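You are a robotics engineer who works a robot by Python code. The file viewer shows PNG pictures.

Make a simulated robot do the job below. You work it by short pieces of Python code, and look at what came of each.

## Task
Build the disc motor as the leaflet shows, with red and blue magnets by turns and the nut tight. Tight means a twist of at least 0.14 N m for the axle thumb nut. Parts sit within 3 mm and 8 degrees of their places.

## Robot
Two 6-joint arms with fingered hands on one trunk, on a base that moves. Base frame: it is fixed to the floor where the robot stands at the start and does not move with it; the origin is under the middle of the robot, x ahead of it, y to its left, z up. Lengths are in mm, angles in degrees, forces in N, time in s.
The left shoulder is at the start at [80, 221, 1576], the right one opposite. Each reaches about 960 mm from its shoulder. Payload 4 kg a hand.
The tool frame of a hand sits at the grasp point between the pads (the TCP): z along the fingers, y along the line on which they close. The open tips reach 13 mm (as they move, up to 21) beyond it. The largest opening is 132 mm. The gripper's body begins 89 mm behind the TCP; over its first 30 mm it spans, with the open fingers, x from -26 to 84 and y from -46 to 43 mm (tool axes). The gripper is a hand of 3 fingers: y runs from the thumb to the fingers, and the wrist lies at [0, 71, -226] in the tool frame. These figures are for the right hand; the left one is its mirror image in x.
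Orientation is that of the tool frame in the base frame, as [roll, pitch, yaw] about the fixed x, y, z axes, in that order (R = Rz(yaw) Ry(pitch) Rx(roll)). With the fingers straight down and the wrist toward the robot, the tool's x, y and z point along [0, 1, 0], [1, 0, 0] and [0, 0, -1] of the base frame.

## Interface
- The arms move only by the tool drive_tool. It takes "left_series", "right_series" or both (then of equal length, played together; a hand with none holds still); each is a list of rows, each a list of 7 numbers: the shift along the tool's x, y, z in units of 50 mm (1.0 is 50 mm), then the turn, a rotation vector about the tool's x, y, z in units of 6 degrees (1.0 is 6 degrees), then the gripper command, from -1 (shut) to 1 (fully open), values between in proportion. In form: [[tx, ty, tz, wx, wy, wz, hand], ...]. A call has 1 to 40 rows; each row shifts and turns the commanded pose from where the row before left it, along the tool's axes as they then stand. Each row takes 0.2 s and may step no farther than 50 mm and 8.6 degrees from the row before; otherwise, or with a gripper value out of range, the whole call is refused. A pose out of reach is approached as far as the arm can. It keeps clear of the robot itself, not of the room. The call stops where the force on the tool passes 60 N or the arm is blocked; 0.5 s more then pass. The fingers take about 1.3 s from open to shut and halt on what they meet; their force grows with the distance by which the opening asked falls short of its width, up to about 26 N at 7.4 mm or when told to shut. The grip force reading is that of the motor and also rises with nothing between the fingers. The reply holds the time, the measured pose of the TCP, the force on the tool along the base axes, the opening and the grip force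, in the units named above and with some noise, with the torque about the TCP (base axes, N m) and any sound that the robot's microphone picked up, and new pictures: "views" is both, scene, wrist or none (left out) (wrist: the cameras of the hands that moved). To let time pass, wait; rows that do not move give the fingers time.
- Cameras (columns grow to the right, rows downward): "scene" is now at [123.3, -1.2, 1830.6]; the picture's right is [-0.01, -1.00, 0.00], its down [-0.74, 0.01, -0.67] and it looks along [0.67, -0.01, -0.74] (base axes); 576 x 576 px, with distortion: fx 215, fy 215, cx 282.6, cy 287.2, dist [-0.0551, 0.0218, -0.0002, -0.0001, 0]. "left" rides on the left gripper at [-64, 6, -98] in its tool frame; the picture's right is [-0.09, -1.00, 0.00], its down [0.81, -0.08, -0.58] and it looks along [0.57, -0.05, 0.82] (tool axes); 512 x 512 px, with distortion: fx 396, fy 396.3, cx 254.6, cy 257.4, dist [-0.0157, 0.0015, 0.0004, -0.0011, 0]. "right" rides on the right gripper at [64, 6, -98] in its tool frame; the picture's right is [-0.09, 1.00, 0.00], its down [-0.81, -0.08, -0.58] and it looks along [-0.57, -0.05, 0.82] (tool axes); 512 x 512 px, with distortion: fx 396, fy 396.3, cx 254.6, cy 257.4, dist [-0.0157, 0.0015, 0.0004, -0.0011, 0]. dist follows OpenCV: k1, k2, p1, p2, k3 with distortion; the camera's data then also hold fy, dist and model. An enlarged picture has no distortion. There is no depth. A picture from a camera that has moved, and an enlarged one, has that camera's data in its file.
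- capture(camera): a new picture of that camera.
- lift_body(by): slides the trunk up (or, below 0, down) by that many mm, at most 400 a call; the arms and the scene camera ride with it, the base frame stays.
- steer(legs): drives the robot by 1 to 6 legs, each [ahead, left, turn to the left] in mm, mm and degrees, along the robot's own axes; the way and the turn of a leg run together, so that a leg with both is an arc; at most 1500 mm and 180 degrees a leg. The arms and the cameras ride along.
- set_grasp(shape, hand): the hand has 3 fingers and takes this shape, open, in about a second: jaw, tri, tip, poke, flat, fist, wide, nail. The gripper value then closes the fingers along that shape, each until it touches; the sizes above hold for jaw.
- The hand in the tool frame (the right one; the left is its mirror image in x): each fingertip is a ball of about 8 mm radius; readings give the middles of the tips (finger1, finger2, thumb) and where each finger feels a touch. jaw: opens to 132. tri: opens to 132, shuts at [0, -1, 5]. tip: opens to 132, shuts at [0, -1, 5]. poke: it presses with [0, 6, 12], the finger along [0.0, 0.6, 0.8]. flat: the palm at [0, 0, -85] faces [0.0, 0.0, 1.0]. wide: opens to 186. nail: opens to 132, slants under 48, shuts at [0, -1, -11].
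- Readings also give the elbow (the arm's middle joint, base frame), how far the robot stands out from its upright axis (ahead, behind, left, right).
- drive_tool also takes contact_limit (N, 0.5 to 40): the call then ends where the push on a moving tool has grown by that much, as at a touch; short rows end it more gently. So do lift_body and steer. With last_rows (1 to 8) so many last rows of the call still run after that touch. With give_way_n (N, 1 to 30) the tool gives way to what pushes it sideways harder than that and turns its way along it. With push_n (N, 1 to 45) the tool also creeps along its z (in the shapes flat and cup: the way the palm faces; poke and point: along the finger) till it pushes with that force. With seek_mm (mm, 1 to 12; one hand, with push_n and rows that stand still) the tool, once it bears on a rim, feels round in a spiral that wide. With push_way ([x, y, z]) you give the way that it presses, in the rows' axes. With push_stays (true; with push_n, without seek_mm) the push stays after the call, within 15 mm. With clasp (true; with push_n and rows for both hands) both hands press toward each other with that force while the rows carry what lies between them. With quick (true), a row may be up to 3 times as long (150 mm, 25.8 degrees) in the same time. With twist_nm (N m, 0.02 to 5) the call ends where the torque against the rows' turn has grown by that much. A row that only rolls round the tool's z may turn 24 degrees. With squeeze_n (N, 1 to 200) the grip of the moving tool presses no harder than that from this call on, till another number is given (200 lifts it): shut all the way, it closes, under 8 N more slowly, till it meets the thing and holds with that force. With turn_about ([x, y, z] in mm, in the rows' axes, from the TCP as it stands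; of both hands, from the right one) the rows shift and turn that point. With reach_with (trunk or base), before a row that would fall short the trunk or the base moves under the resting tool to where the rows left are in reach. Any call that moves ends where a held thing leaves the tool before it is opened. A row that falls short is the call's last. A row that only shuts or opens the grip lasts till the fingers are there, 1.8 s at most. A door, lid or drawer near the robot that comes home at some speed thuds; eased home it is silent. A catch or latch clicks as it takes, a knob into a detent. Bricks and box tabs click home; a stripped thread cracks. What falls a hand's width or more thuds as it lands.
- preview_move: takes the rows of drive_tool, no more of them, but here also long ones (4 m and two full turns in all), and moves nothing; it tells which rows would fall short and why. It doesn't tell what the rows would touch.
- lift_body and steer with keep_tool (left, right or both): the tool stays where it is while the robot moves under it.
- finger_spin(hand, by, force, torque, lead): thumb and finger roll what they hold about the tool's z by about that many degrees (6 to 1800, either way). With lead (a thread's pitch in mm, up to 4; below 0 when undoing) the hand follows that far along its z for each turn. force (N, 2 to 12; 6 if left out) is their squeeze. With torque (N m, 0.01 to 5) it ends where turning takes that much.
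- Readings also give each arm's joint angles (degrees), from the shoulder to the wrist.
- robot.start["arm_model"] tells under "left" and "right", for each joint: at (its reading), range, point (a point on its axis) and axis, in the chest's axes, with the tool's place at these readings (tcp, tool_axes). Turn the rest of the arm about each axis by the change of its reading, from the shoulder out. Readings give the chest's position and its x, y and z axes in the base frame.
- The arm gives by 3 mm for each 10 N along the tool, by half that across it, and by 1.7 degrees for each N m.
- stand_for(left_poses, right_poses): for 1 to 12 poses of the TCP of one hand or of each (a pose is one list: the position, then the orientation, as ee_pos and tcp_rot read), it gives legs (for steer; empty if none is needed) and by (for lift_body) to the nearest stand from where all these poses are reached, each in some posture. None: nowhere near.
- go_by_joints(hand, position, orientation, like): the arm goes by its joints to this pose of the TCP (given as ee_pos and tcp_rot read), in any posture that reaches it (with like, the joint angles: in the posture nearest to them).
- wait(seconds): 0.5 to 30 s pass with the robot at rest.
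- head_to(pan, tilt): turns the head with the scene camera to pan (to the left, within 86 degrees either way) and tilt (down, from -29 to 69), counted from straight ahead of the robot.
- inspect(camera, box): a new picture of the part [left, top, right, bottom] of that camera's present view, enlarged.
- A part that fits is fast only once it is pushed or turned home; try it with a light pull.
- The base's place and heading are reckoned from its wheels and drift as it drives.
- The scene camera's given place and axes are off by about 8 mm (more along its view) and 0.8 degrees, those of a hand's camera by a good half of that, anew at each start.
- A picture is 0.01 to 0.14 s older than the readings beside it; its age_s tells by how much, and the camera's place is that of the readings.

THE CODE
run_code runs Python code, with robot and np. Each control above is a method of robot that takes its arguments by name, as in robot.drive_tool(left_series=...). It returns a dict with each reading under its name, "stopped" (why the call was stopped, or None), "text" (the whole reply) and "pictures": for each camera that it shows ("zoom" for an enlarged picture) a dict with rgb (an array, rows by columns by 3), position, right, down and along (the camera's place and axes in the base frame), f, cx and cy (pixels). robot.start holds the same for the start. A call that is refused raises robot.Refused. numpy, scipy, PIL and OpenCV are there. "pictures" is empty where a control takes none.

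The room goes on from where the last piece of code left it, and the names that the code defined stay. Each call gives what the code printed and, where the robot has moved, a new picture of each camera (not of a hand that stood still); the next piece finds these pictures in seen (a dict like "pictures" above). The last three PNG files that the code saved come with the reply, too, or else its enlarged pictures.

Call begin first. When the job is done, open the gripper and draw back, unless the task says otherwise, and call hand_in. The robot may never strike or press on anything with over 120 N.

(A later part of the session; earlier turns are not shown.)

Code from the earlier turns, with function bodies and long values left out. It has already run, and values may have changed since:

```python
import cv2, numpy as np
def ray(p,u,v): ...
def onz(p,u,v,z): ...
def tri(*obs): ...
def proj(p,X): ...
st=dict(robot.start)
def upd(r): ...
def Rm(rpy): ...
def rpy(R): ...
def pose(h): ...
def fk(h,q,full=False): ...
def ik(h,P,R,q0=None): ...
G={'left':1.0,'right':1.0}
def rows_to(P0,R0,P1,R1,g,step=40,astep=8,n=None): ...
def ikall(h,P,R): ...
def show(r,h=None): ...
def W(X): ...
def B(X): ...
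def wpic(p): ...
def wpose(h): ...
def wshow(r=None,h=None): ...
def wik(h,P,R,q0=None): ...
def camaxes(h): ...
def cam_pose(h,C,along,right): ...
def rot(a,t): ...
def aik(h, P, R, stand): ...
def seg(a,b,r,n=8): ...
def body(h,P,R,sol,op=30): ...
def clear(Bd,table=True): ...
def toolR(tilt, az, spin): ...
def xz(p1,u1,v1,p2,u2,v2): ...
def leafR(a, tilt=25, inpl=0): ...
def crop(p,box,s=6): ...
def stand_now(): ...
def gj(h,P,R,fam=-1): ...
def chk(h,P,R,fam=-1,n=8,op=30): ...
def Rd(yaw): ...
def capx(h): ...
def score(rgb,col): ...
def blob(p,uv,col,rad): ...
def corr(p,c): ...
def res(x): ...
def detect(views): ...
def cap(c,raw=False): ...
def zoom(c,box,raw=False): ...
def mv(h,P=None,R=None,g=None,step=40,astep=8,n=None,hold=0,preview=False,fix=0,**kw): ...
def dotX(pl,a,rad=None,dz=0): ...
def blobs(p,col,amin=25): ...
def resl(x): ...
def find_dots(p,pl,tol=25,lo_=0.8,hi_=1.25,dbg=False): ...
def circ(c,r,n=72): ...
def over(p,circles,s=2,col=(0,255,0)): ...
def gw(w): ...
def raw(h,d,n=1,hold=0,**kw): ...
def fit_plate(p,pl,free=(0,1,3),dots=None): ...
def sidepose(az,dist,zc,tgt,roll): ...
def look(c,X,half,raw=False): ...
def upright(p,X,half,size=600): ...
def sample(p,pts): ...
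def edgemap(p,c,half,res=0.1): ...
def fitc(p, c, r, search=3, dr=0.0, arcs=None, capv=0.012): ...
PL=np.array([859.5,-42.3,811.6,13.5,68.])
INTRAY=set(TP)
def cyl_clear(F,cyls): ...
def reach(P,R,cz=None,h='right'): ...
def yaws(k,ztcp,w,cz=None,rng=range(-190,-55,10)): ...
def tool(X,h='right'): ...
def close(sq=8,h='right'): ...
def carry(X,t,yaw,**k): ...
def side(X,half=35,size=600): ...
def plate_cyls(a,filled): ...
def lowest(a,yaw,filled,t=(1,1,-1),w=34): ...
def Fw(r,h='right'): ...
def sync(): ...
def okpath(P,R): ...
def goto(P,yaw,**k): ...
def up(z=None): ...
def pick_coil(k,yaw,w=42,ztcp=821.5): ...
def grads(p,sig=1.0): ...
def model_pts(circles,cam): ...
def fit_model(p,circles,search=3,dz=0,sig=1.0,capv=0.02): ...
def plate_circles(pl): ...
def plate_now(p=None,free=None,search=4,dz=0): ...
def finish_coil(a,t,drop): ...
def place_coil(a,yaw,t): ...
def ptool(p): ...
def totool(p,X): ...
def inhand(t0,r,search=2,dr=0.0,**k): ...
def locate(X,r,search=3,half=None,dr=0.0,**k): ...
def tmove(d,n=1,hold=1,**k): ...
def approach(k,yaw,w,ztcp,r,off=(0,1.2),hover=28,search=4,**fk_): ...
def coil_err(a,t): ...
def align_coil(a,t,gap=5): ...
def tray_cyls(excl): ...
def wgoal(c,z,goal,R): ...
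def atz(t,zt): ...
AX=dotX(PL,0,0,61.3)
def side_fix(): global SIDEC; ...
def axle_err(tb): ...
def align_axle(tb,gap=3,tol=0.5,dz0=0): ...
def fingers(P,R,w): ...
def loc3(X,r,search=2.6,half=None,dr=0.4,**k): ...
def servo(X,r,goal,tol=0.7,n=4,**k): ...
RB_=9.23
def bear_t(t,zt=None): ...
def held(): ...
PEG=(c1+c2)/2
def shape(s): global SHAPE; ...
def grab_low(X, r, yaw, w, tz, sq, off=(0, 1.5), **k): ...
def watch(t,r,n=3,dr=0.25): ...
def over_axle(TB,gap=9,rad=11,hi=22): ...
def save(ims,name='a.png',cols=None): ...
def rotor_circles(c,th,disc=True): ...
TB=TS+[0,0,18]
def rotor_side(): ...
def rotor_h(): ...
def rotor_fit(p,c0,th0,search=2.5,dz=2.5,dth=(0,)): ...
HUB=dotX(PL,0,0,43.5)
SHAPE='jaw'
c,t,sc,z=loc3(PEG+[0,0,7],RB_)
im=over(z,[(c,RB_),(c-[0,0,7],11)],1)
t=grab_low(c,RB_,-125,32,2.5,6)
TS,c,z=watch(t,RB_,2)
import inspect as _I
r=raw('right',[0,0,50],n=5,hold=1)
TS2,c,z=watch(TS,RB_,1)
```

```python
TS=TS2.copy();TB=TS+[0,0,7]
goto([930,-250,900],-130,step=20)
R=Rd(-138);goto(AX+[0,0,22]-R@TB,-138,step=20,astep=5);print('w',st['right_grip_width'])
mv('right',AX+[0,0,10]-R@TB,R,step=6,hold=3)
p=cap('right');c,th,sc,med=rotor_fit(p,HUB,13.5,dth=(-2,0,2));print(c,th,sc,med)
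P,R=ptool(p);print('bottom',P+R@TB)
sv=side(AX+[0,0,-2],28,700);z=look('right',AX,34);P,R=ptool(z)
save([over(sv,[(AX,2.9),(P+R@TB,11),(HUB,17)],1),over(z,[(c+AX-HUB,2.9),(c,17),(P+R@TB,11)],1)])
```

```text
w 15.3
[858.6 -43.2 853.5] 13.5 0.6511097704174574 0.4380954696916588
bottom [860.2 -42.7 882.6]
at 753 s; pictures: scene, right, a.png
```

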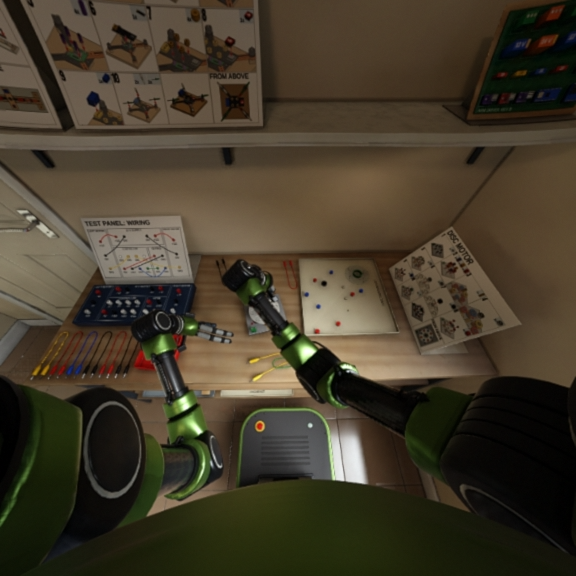

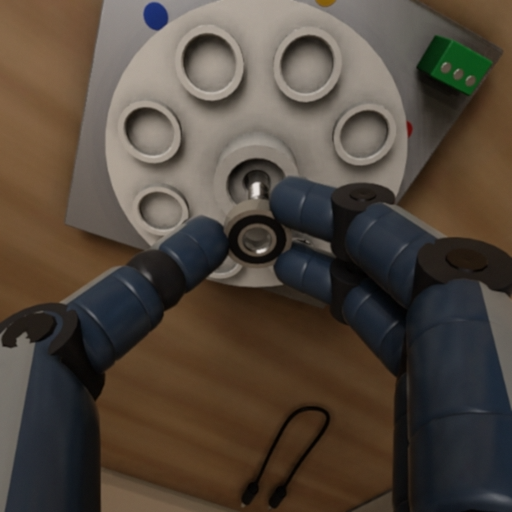

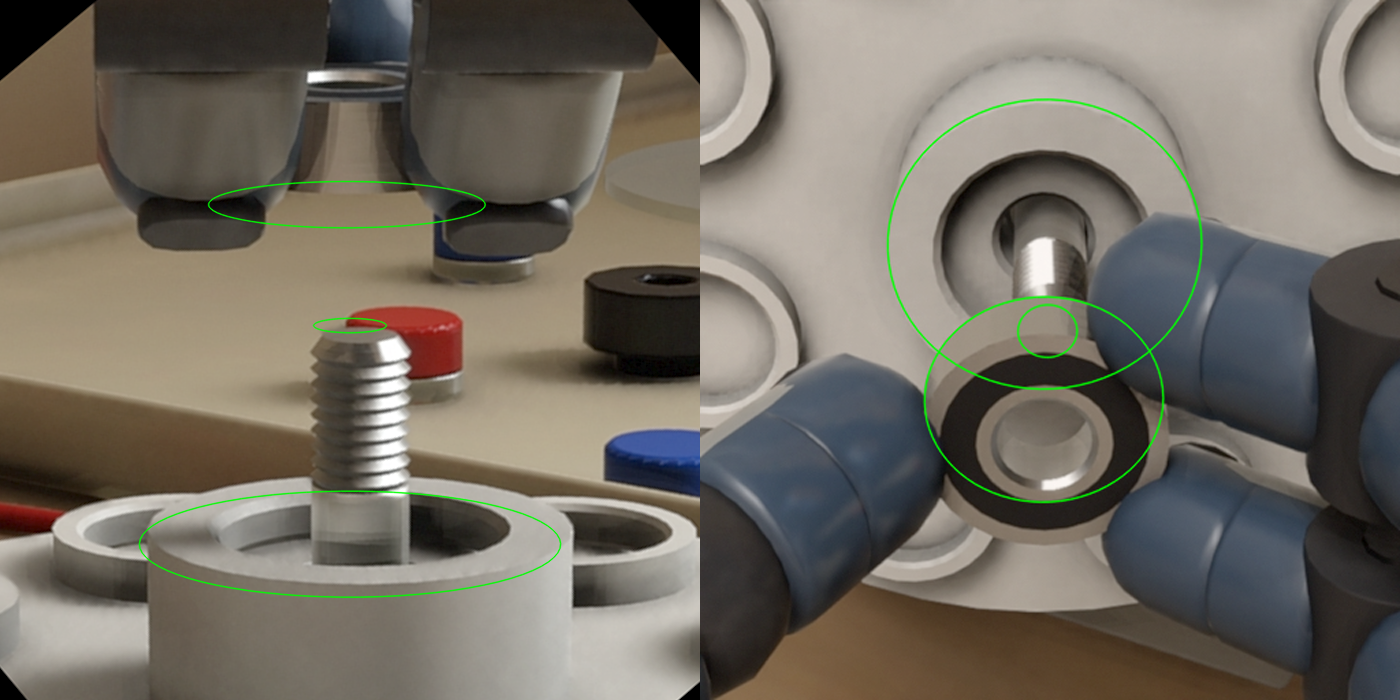

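```python
tmove([0.8,0.7,7.5],n=3,hold=3)
def axview(tb,rad=11):
    p=cap('right');c,th,sc,med=rotor_fit(p,HUB,ROT_TH,dth=(-1,0,1));P,R=ptool(p);e=R.T@(P+R@tb-c);print('hub',c,th,round(sc,2),round(med,2),'tool err',e)
    sv=side(AX+[0,0,-2],24,700);z=look('right',AX,34);P,R=ptool(z)
    save([over(sv,[],1),over(z,[(c,17),(P+R@tb,rad)],1)])
ROT_TH=13.5
axview(TB)
```

```text
hub [860.1 -42.2 854.1] 13.5 0.64 0.41 tool err [  1.   -0.2 -22.7]
at 754 s; pictures: scene, right, a.png
```

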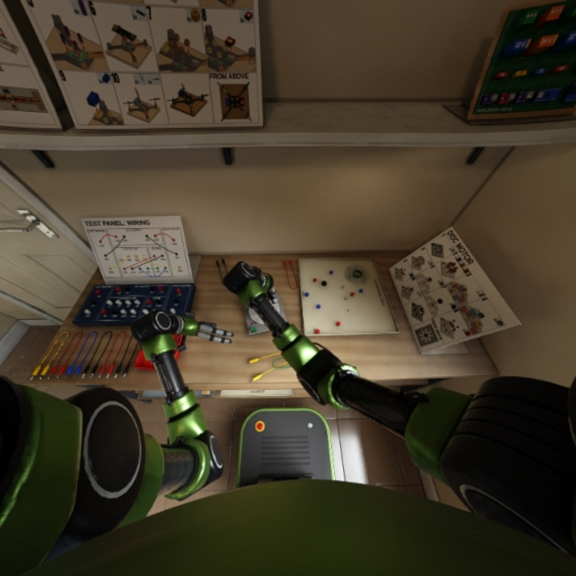

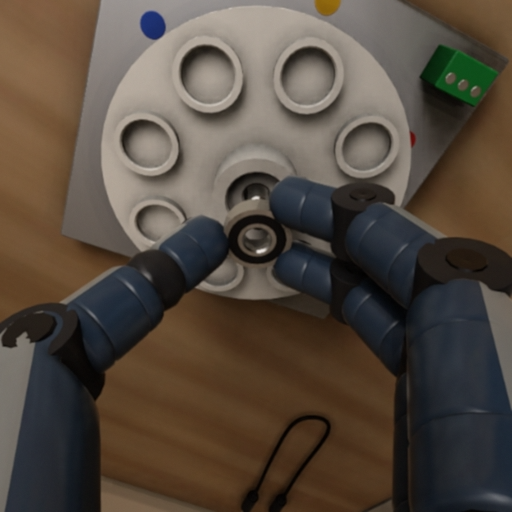

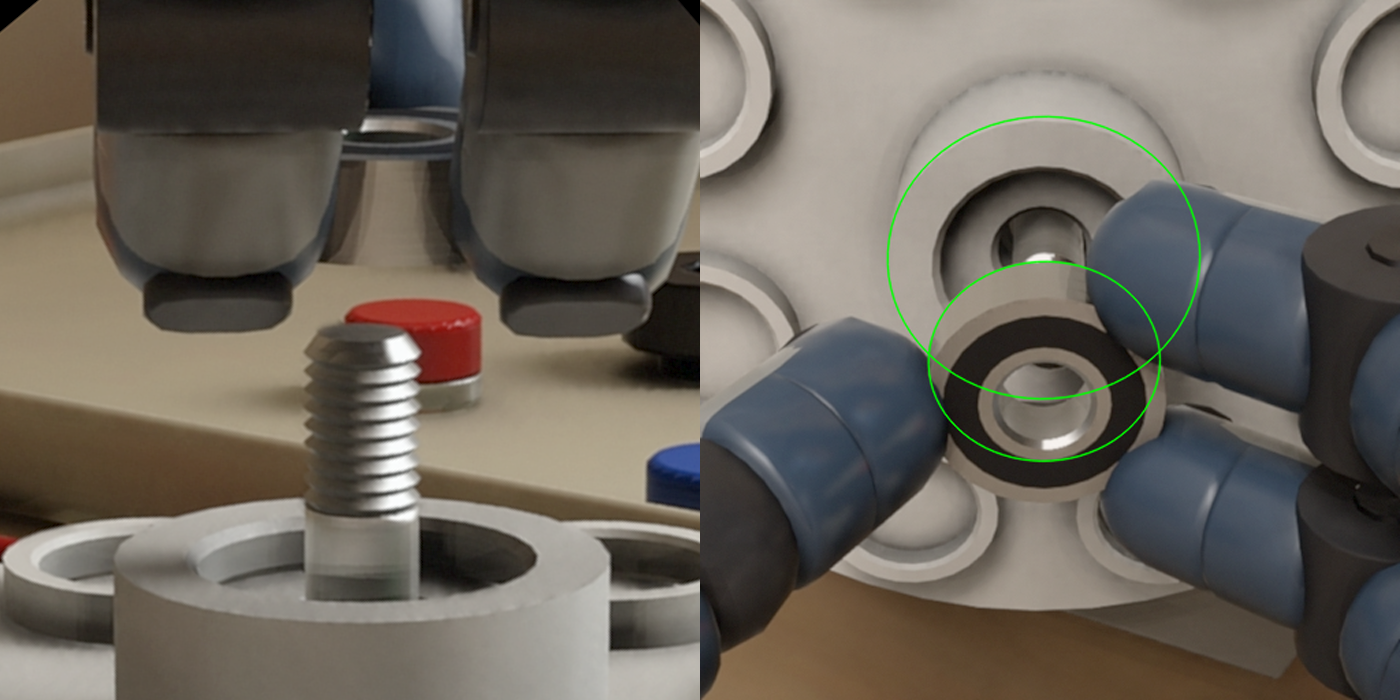

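```python
TB=atz(TS,4.0)+[0,0,7];print(TB)
tmove([-1.8,0.2,2.0],n=1,hold=4)
axview(TB)
```

```text
[ 0.6  1.6 11. ]
hub [860.4 -43.  854.7] 13.5 0.65 0.42 tool err [  0.3  -0.2 -21.9]
at 755 s; pictures: scene, a.png
```

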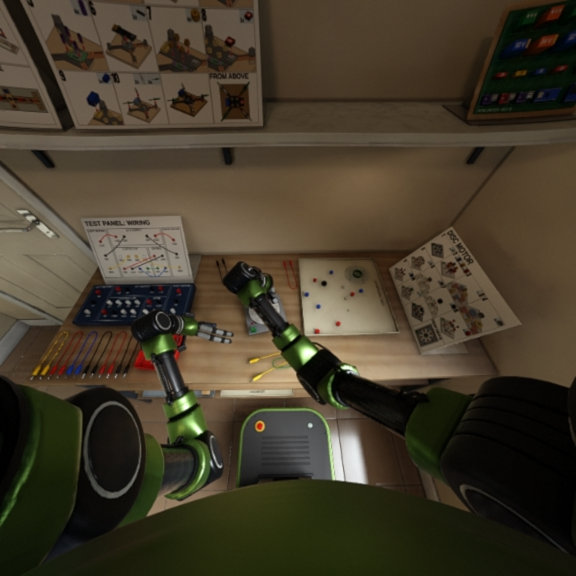

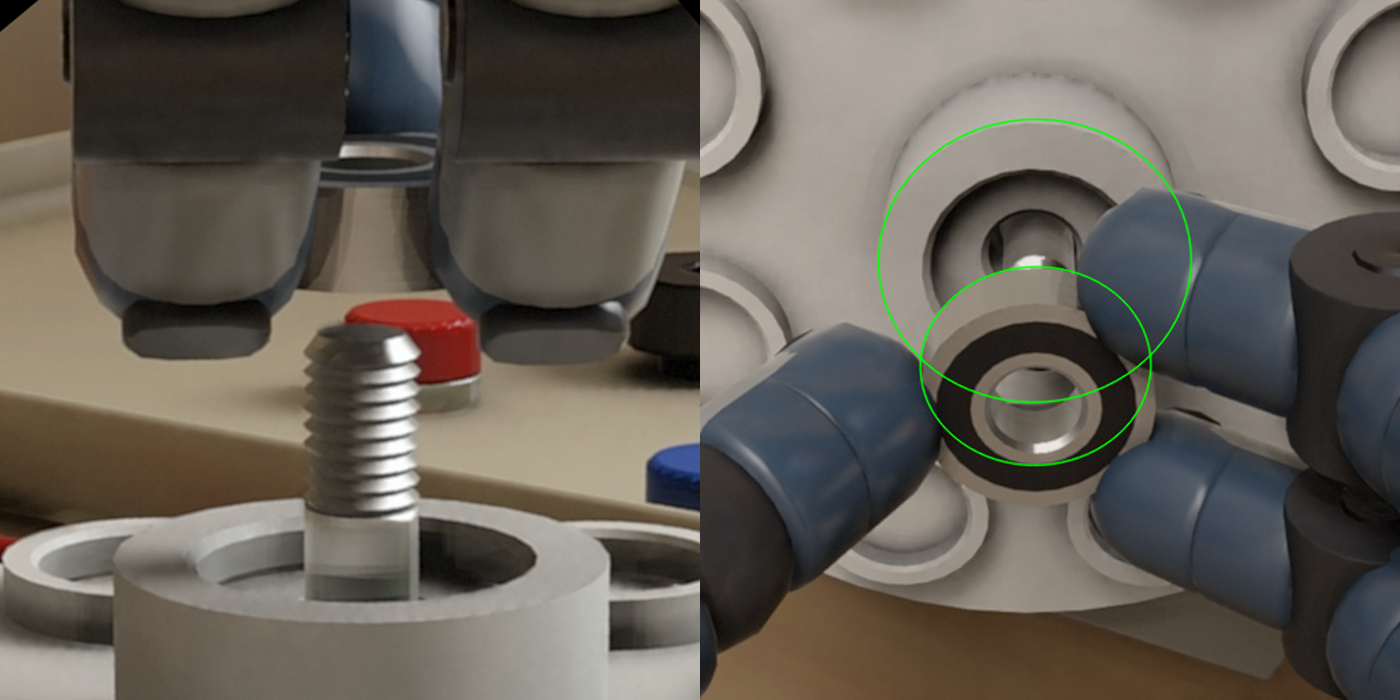

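```python
tmove([-0.5,0.1,1.5],n=1,hold=2)
r=tmove([0,0,11],n=8,hold=1,contact_limit=2.5);print(r['stopped'],Fw(r),r['right_grip_width'],wpose('right')[0])
axview(TB)
```

```text
None [-1.  -1.6 -0.6] 15.5 [860.4 -41.8 873.6]
hub [859.8 -43.  854.9] 13.5 0.64 0.41 tool err [-0.2  1.1 -7.5]
at 758 s; pictures: scene, right, a.png
```

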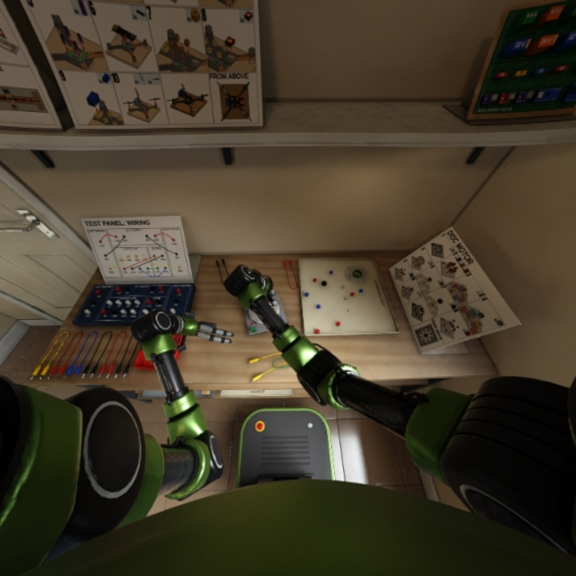

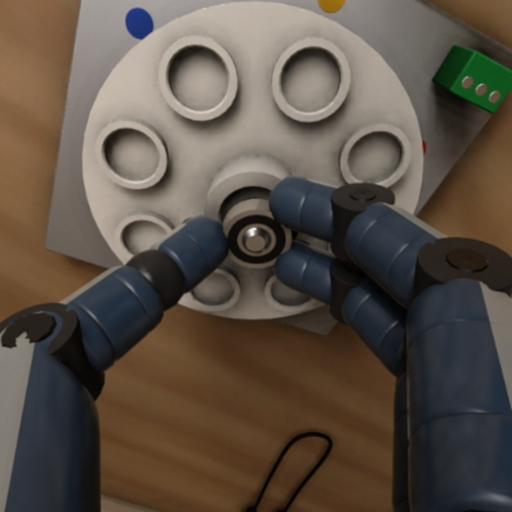

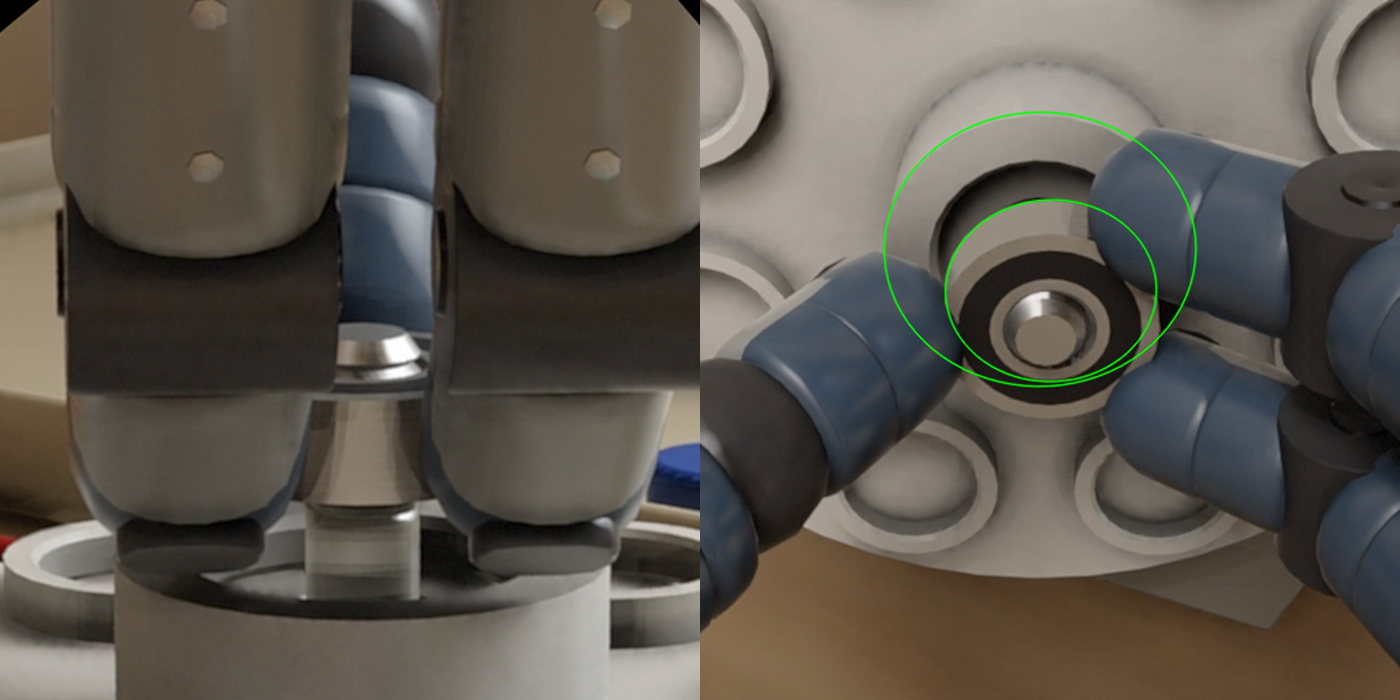

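```python
r=tmove([0,-0.5,0.8],n=1,hold=1,contact_limit=2.5);print(r['stopped'])
r=mv('right',g=gw(30),n=1,hold=3);print(r['right_grip_width'],r.get('sound'),r['text'][-200:])
raw('right',[0,0,30],n=3,hold=1)
sv=side(AX+[0,0,-10],24,700);z=look('right',HUB,30)
save([over(sv,[],1),over(z,[],1)])
```

```text
None
30.1 None 9]
stands out: [593.0, 290.0, 414.0, 320.0]
chest position: [1164.6, -688.8, 1359.2]
chest axes: [[0.532, 0.8467, -0.0019], [-0.8467, 0.532, -0.001], [0.0001, 0.0022, 1.0]]
head pan, tilt: [0.0, 55.0]
at 762 s; pictures: scene, right, a.png
```

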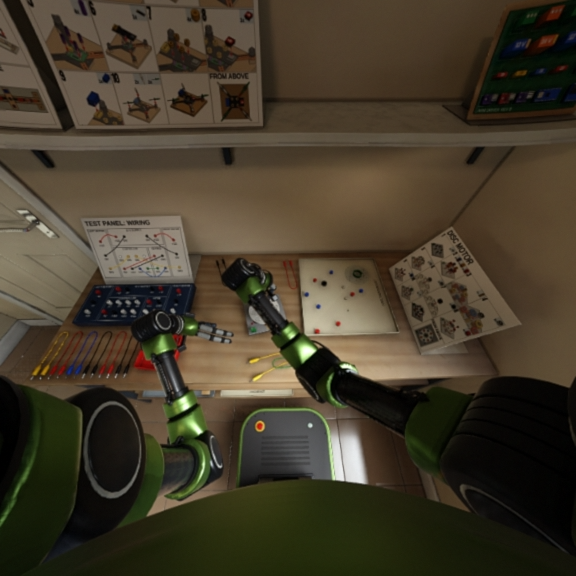

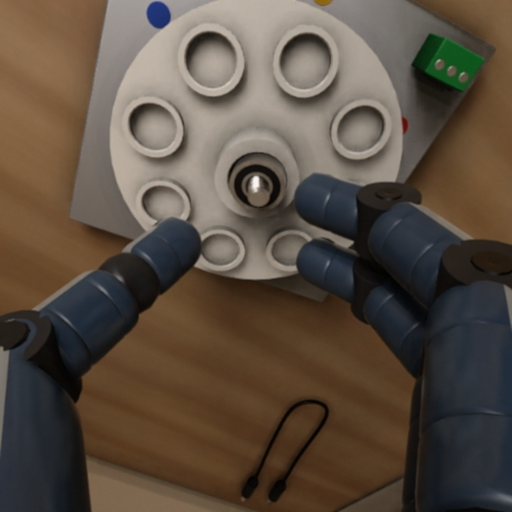

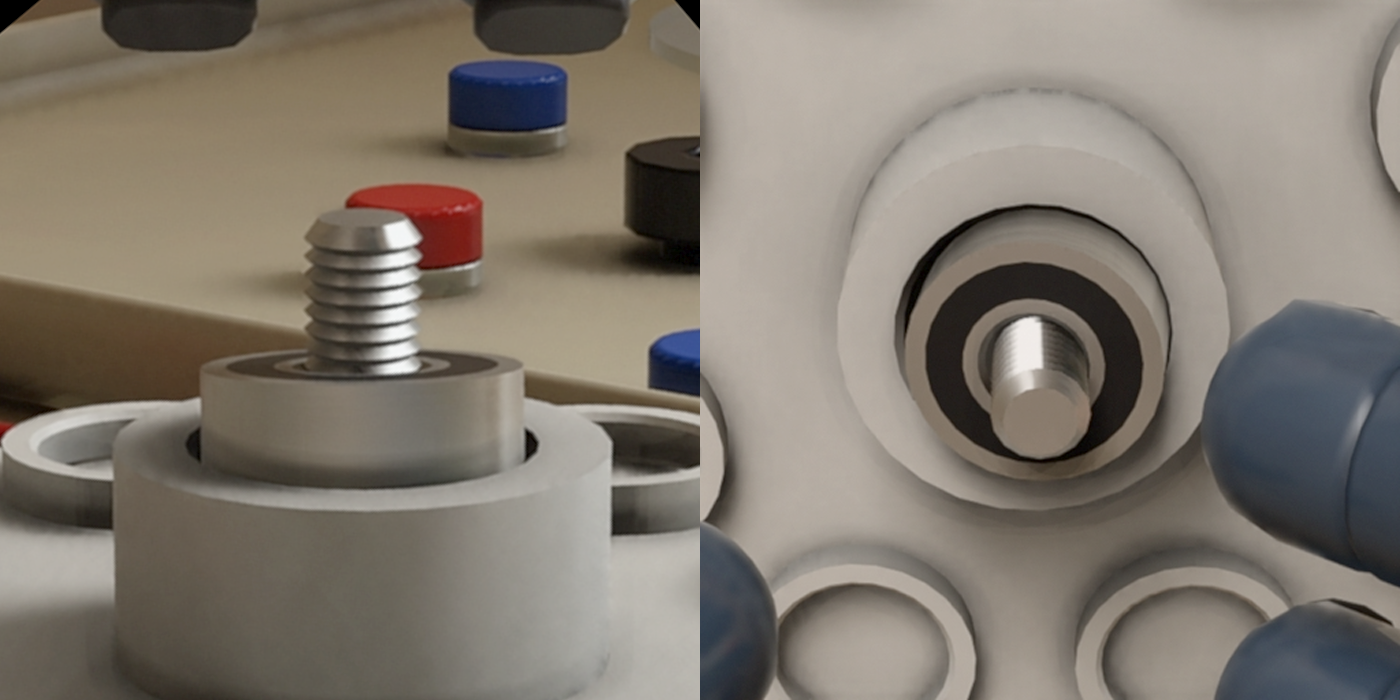

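```python
sv=side(HUB+[0,0,5],15,700);z=look('right',HUB+[0,0,5],18)
save([over(sv,[],1),over(z,[],1)])
import os
print([f for f in os.listdir('.') if f.endswith('.png')], os.getcwd())
```

```text
['leaf2.png', 'a.png', 'leaf1.png', 'c.png', 'leaf0.png', 'b.png'] /workdir/runs/start0
at 762 s; pictures: a.png
```

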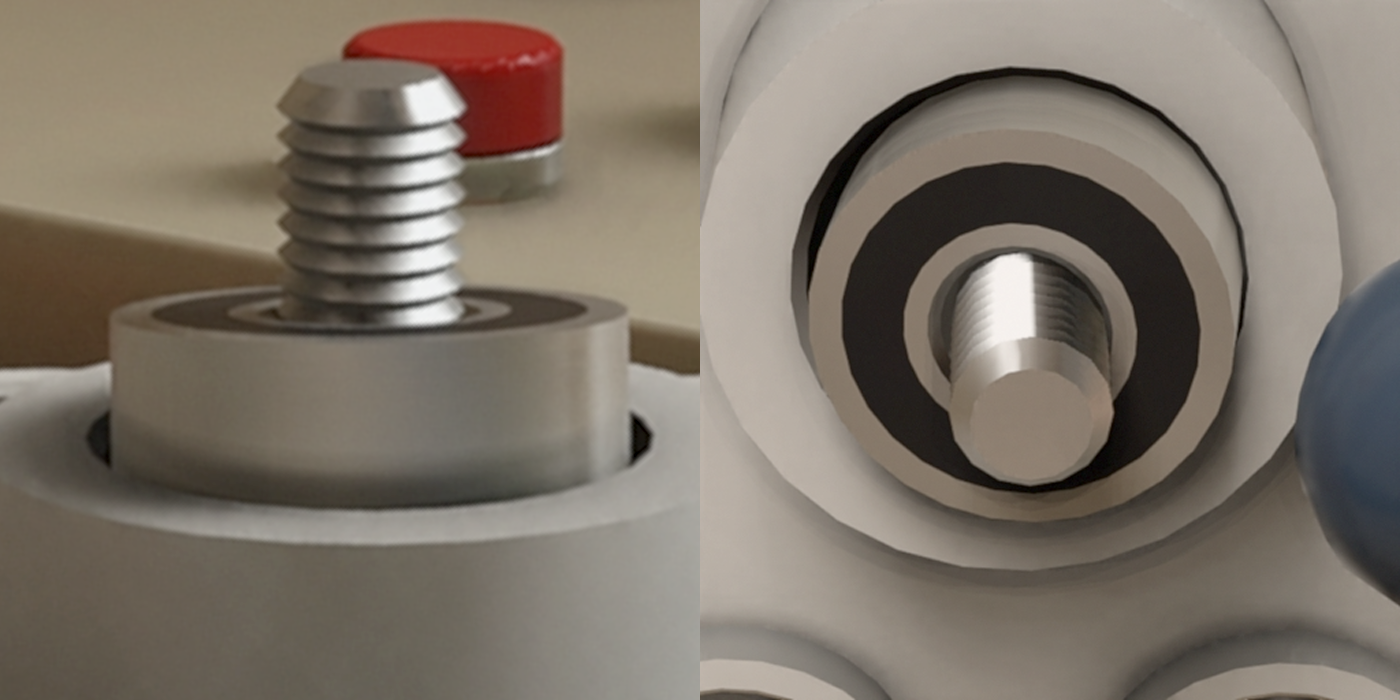

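```python
r=tmove([0,0,22],n=3,hold=1)
r=tmove([0,0,7.5],n=5,hold=1,contact_limit=2);print(r['stopped'],wpose('right')[0],r['right_fingertips'])
sv=side(AX+[0,0,-10],24,700);z=look('right',HUB,30)
save([over(sv,[],1),over(z,[],1)])
```

```text
None [862.1 -43.  872.6] [[12.7, 23.1, 4.9], [-11.9, 23.2, 5.3], [0.1, -24.1, 4.5]]
at 764 s; pictures: scene, right, a.png
```

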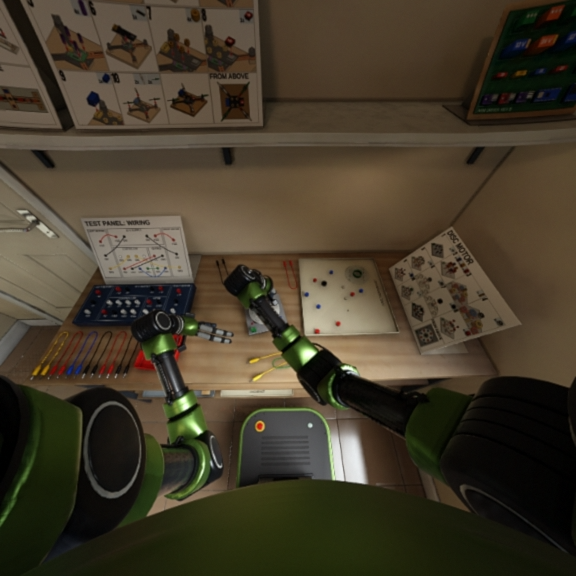

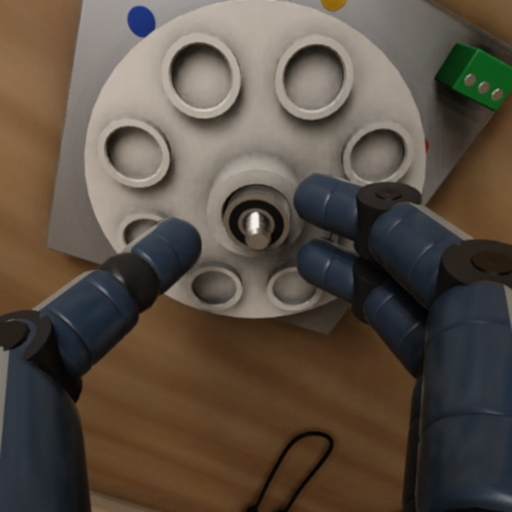

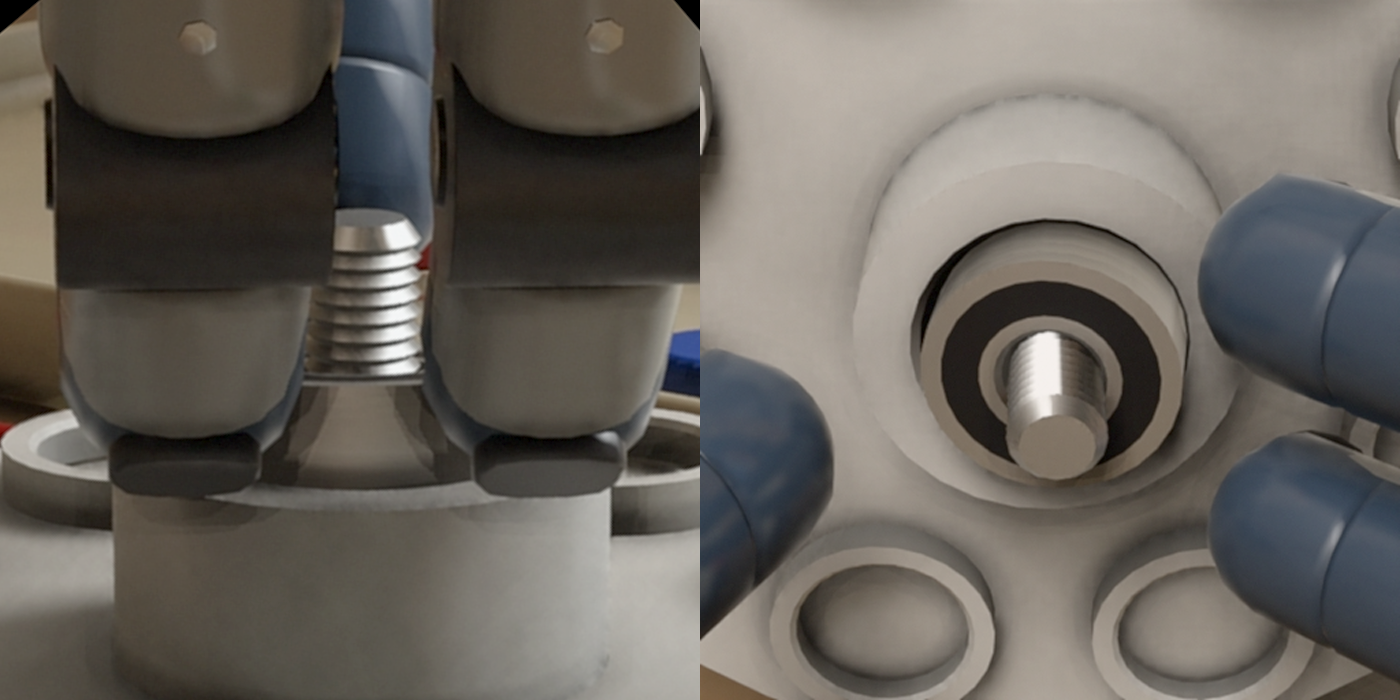

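```python
r=tmove([0,-9.5,0],n=12,hold=1,contact_limit=1.5);print(r['stopped'],wpose('right')[0],r.get('right_touch'),Fw(r))
r=tmove([0,6,0],n=3,hold=1);print(r.get('sound'))
r=tmove([0,0,-25],n=3,hold=1)
sv=side(HUB+[0,0,5],18,700);z=look('right',HUB+[0,0,5],22)
save([over(sv,[],1),over(z,[],1)])
```

```text
None [866.3 -49.3 873.3] [[8.2, 18.6, 9.6], None, None] [-1.3  0.7  0.9]
None
at 769 s; pictures: scene, right, a.png
```

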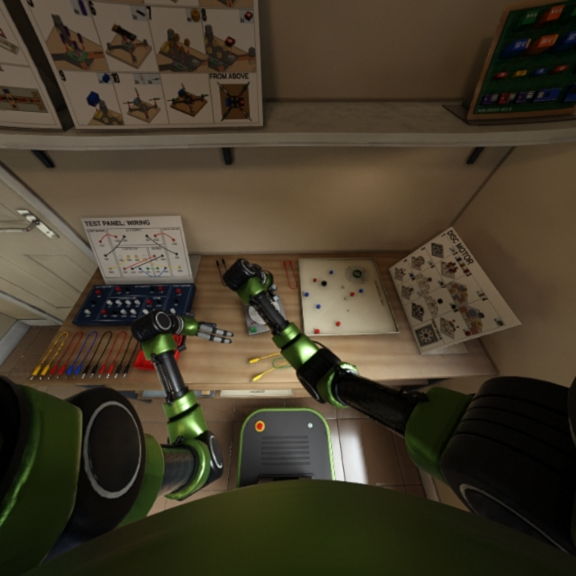

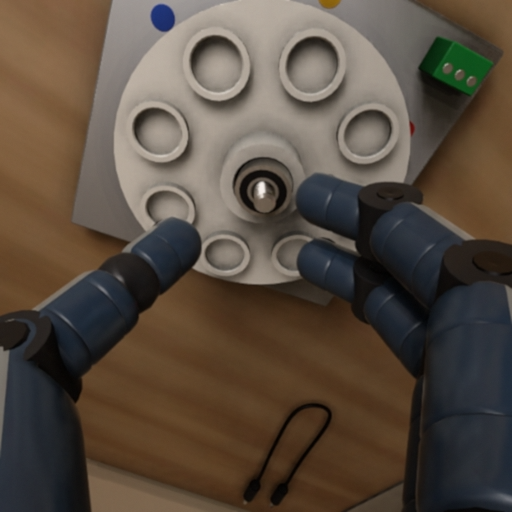

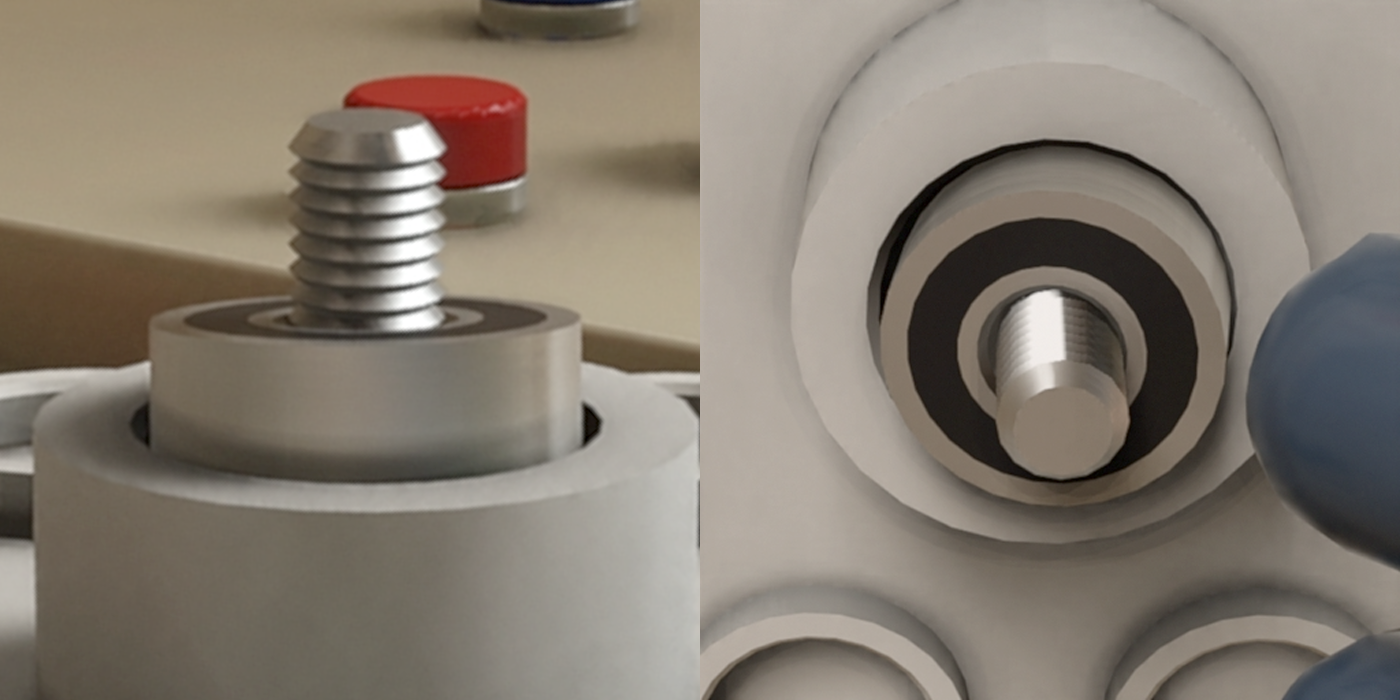

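```python
p=cap('right');c,th,sc,med=rotor_fit(p,HUB,ROT_TH,dth=(-1,0,1));t=totool(p,c);print(c,th,t)
f1=np.array(st['right_fingertips'][0]);print(f1)
goal=np.array([f1[0],f1[1]-13.2,0])
tmove([t[0]-goal[0],t[1]-goal[1],0],n=2,hold=2)
p=cap('right');c,th,sc,med=rotor_fit(p,HUB,ROT_TH,dth=(-1,0,1));t=totool(p,c);print(c,th,t)
tmove([t[0]-goal[0],t[1]-goal[1],t[2]-33],n=3,hold=3)
p=cap('right');c,th,sc,med=rotor_fit(p,HUB,ROT_TH,dth=(-1,0,1));t=totool(p,c);print(c,th,t,goal)
sv=side(HUB+[0,0,12],24,700);z=look('right',HUB+[0,0,10],30)
save([over(sv,[],1),over(z,[],1)])
```

```text
[859.7 -41.7 853.4] 13.5 [ 0.4  4.3 44.8]
[12.7 23.1  4.9]
[858.5 -42.5 854.9] 13.5 [12.2 11.  45. ]
[859.8 -43.7 853.9] 13.5 [13.4  8.4 32.6] [12.7  9.9  0. ]
at 771 s; pictures: scene, right, a.png
```

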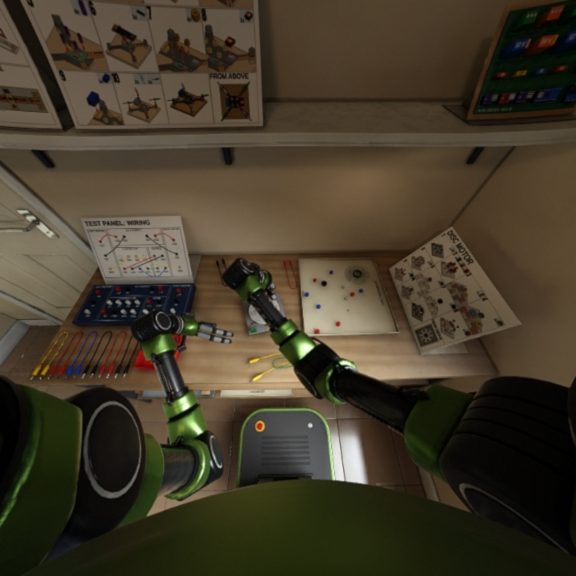

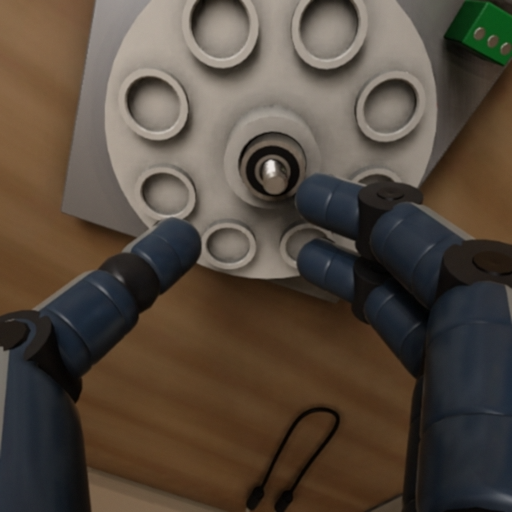

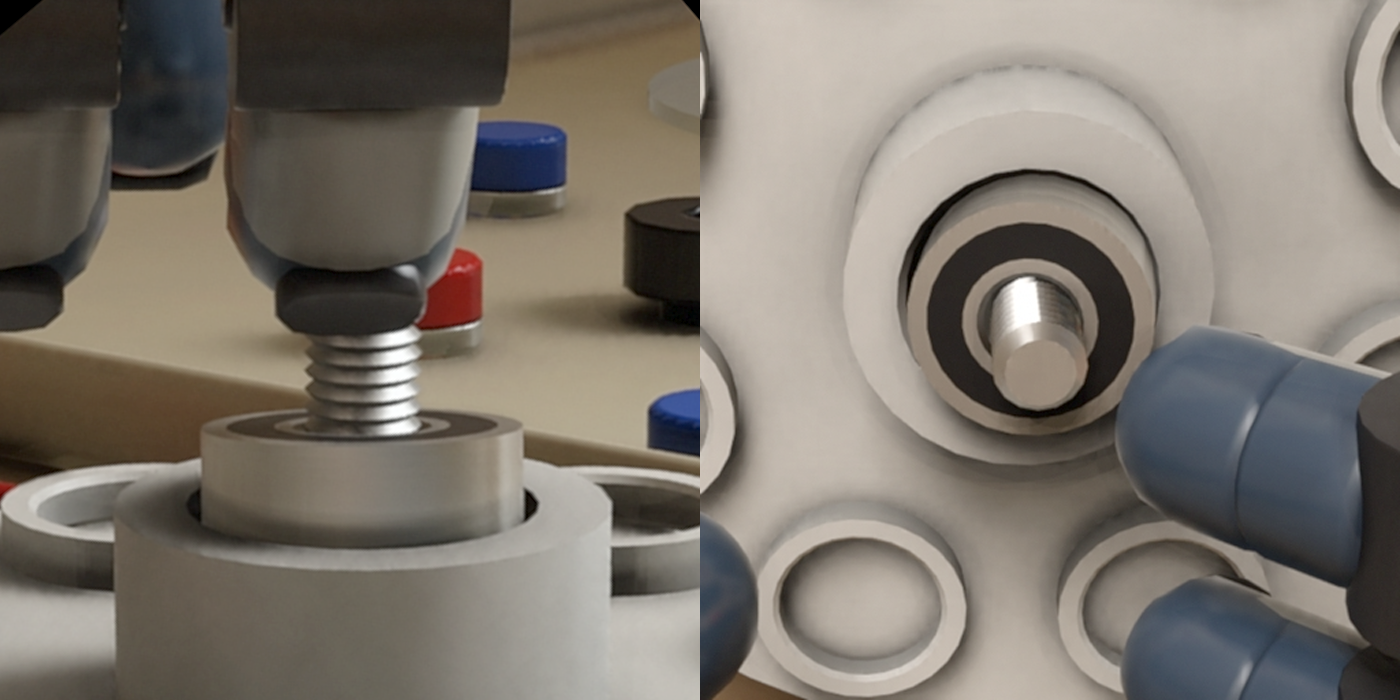

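```python
tmove([0.7,-1.8,7],n=2,hold=2)
z0=wpose('right')[0][2]
r=tmove([0,0,8],n=10,hold=1,contact_limit=4);print(r['stopped'],z0-wpose('right')[0][2],r.get('right_touch'),Fw(r),r.get('sound'))
sv=side(HUB+[0,0,5],24,700);z=look('right',HUB+[0,0,5],30)
save([over(sv,[],1),over(z,[],1)])
```

```text
None 7.699999999999932 [[13.3, 22.6, 13.5], None, None] [-0.9  0.1  3.4] None
at 775 s; pictures: scene, right, a.png
```

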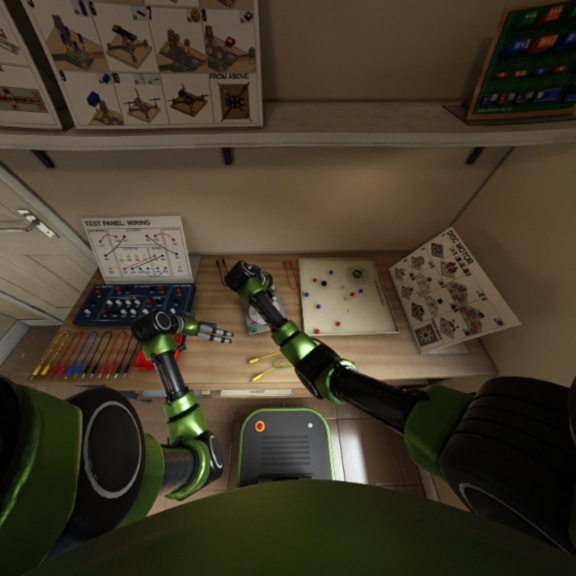

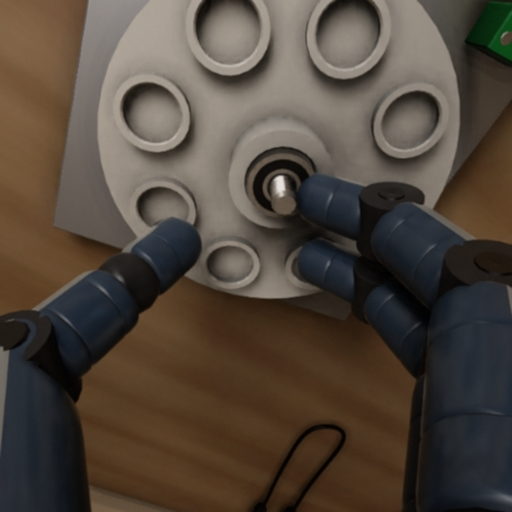

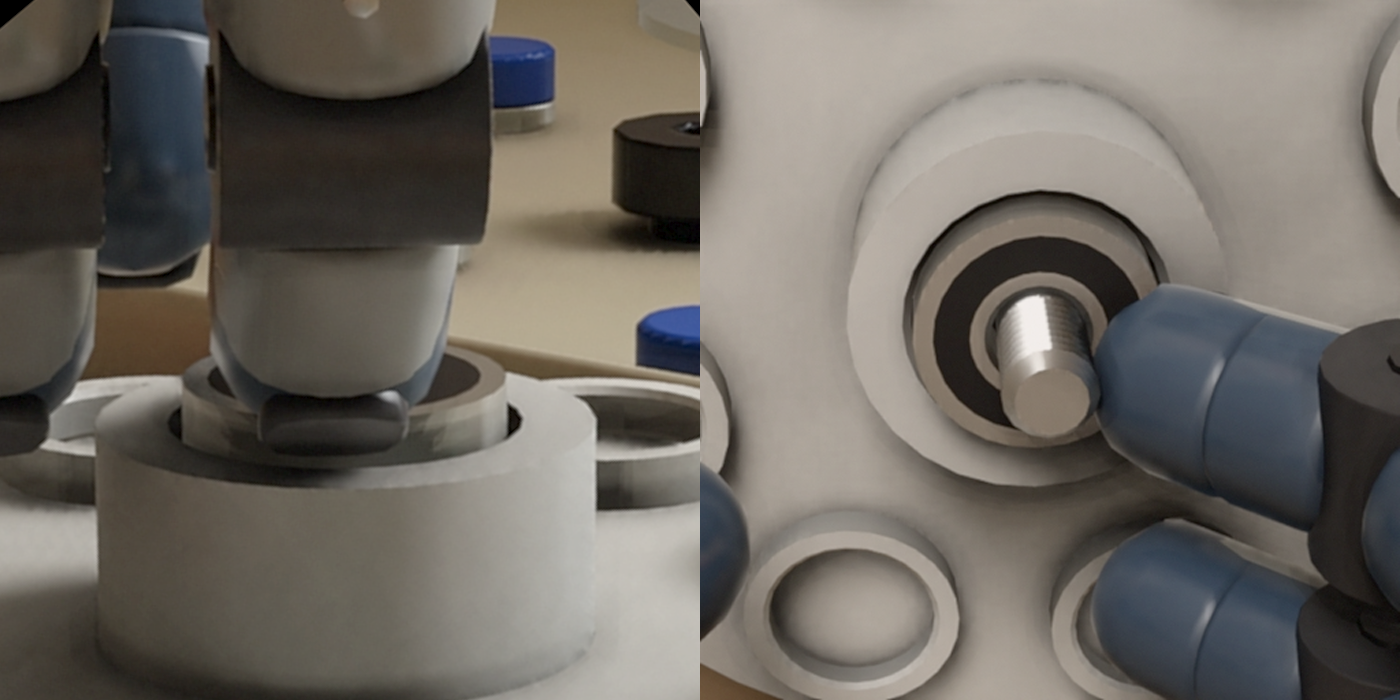

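```python
tmove([0,1,-8],n=3,hold=0);tmove([12,8,-25],n=3,hold=2)
sv=side(HUB+[0,0,5],20,700);z=look('right',HUB+[0,0,5],22)
save([over(sv,[],1),over(z,[],1)])
p=cap('right');c,th,sc,med=rotor_fit(p,HUB,ROT_TH,dth=(-2,-1,0,1,2));print(c,th,sc)
```

```text
[860.2 -41.7 855.4] 12.5 0.7760709026266992
at 777 s; pictures: scene, right, a.png
```

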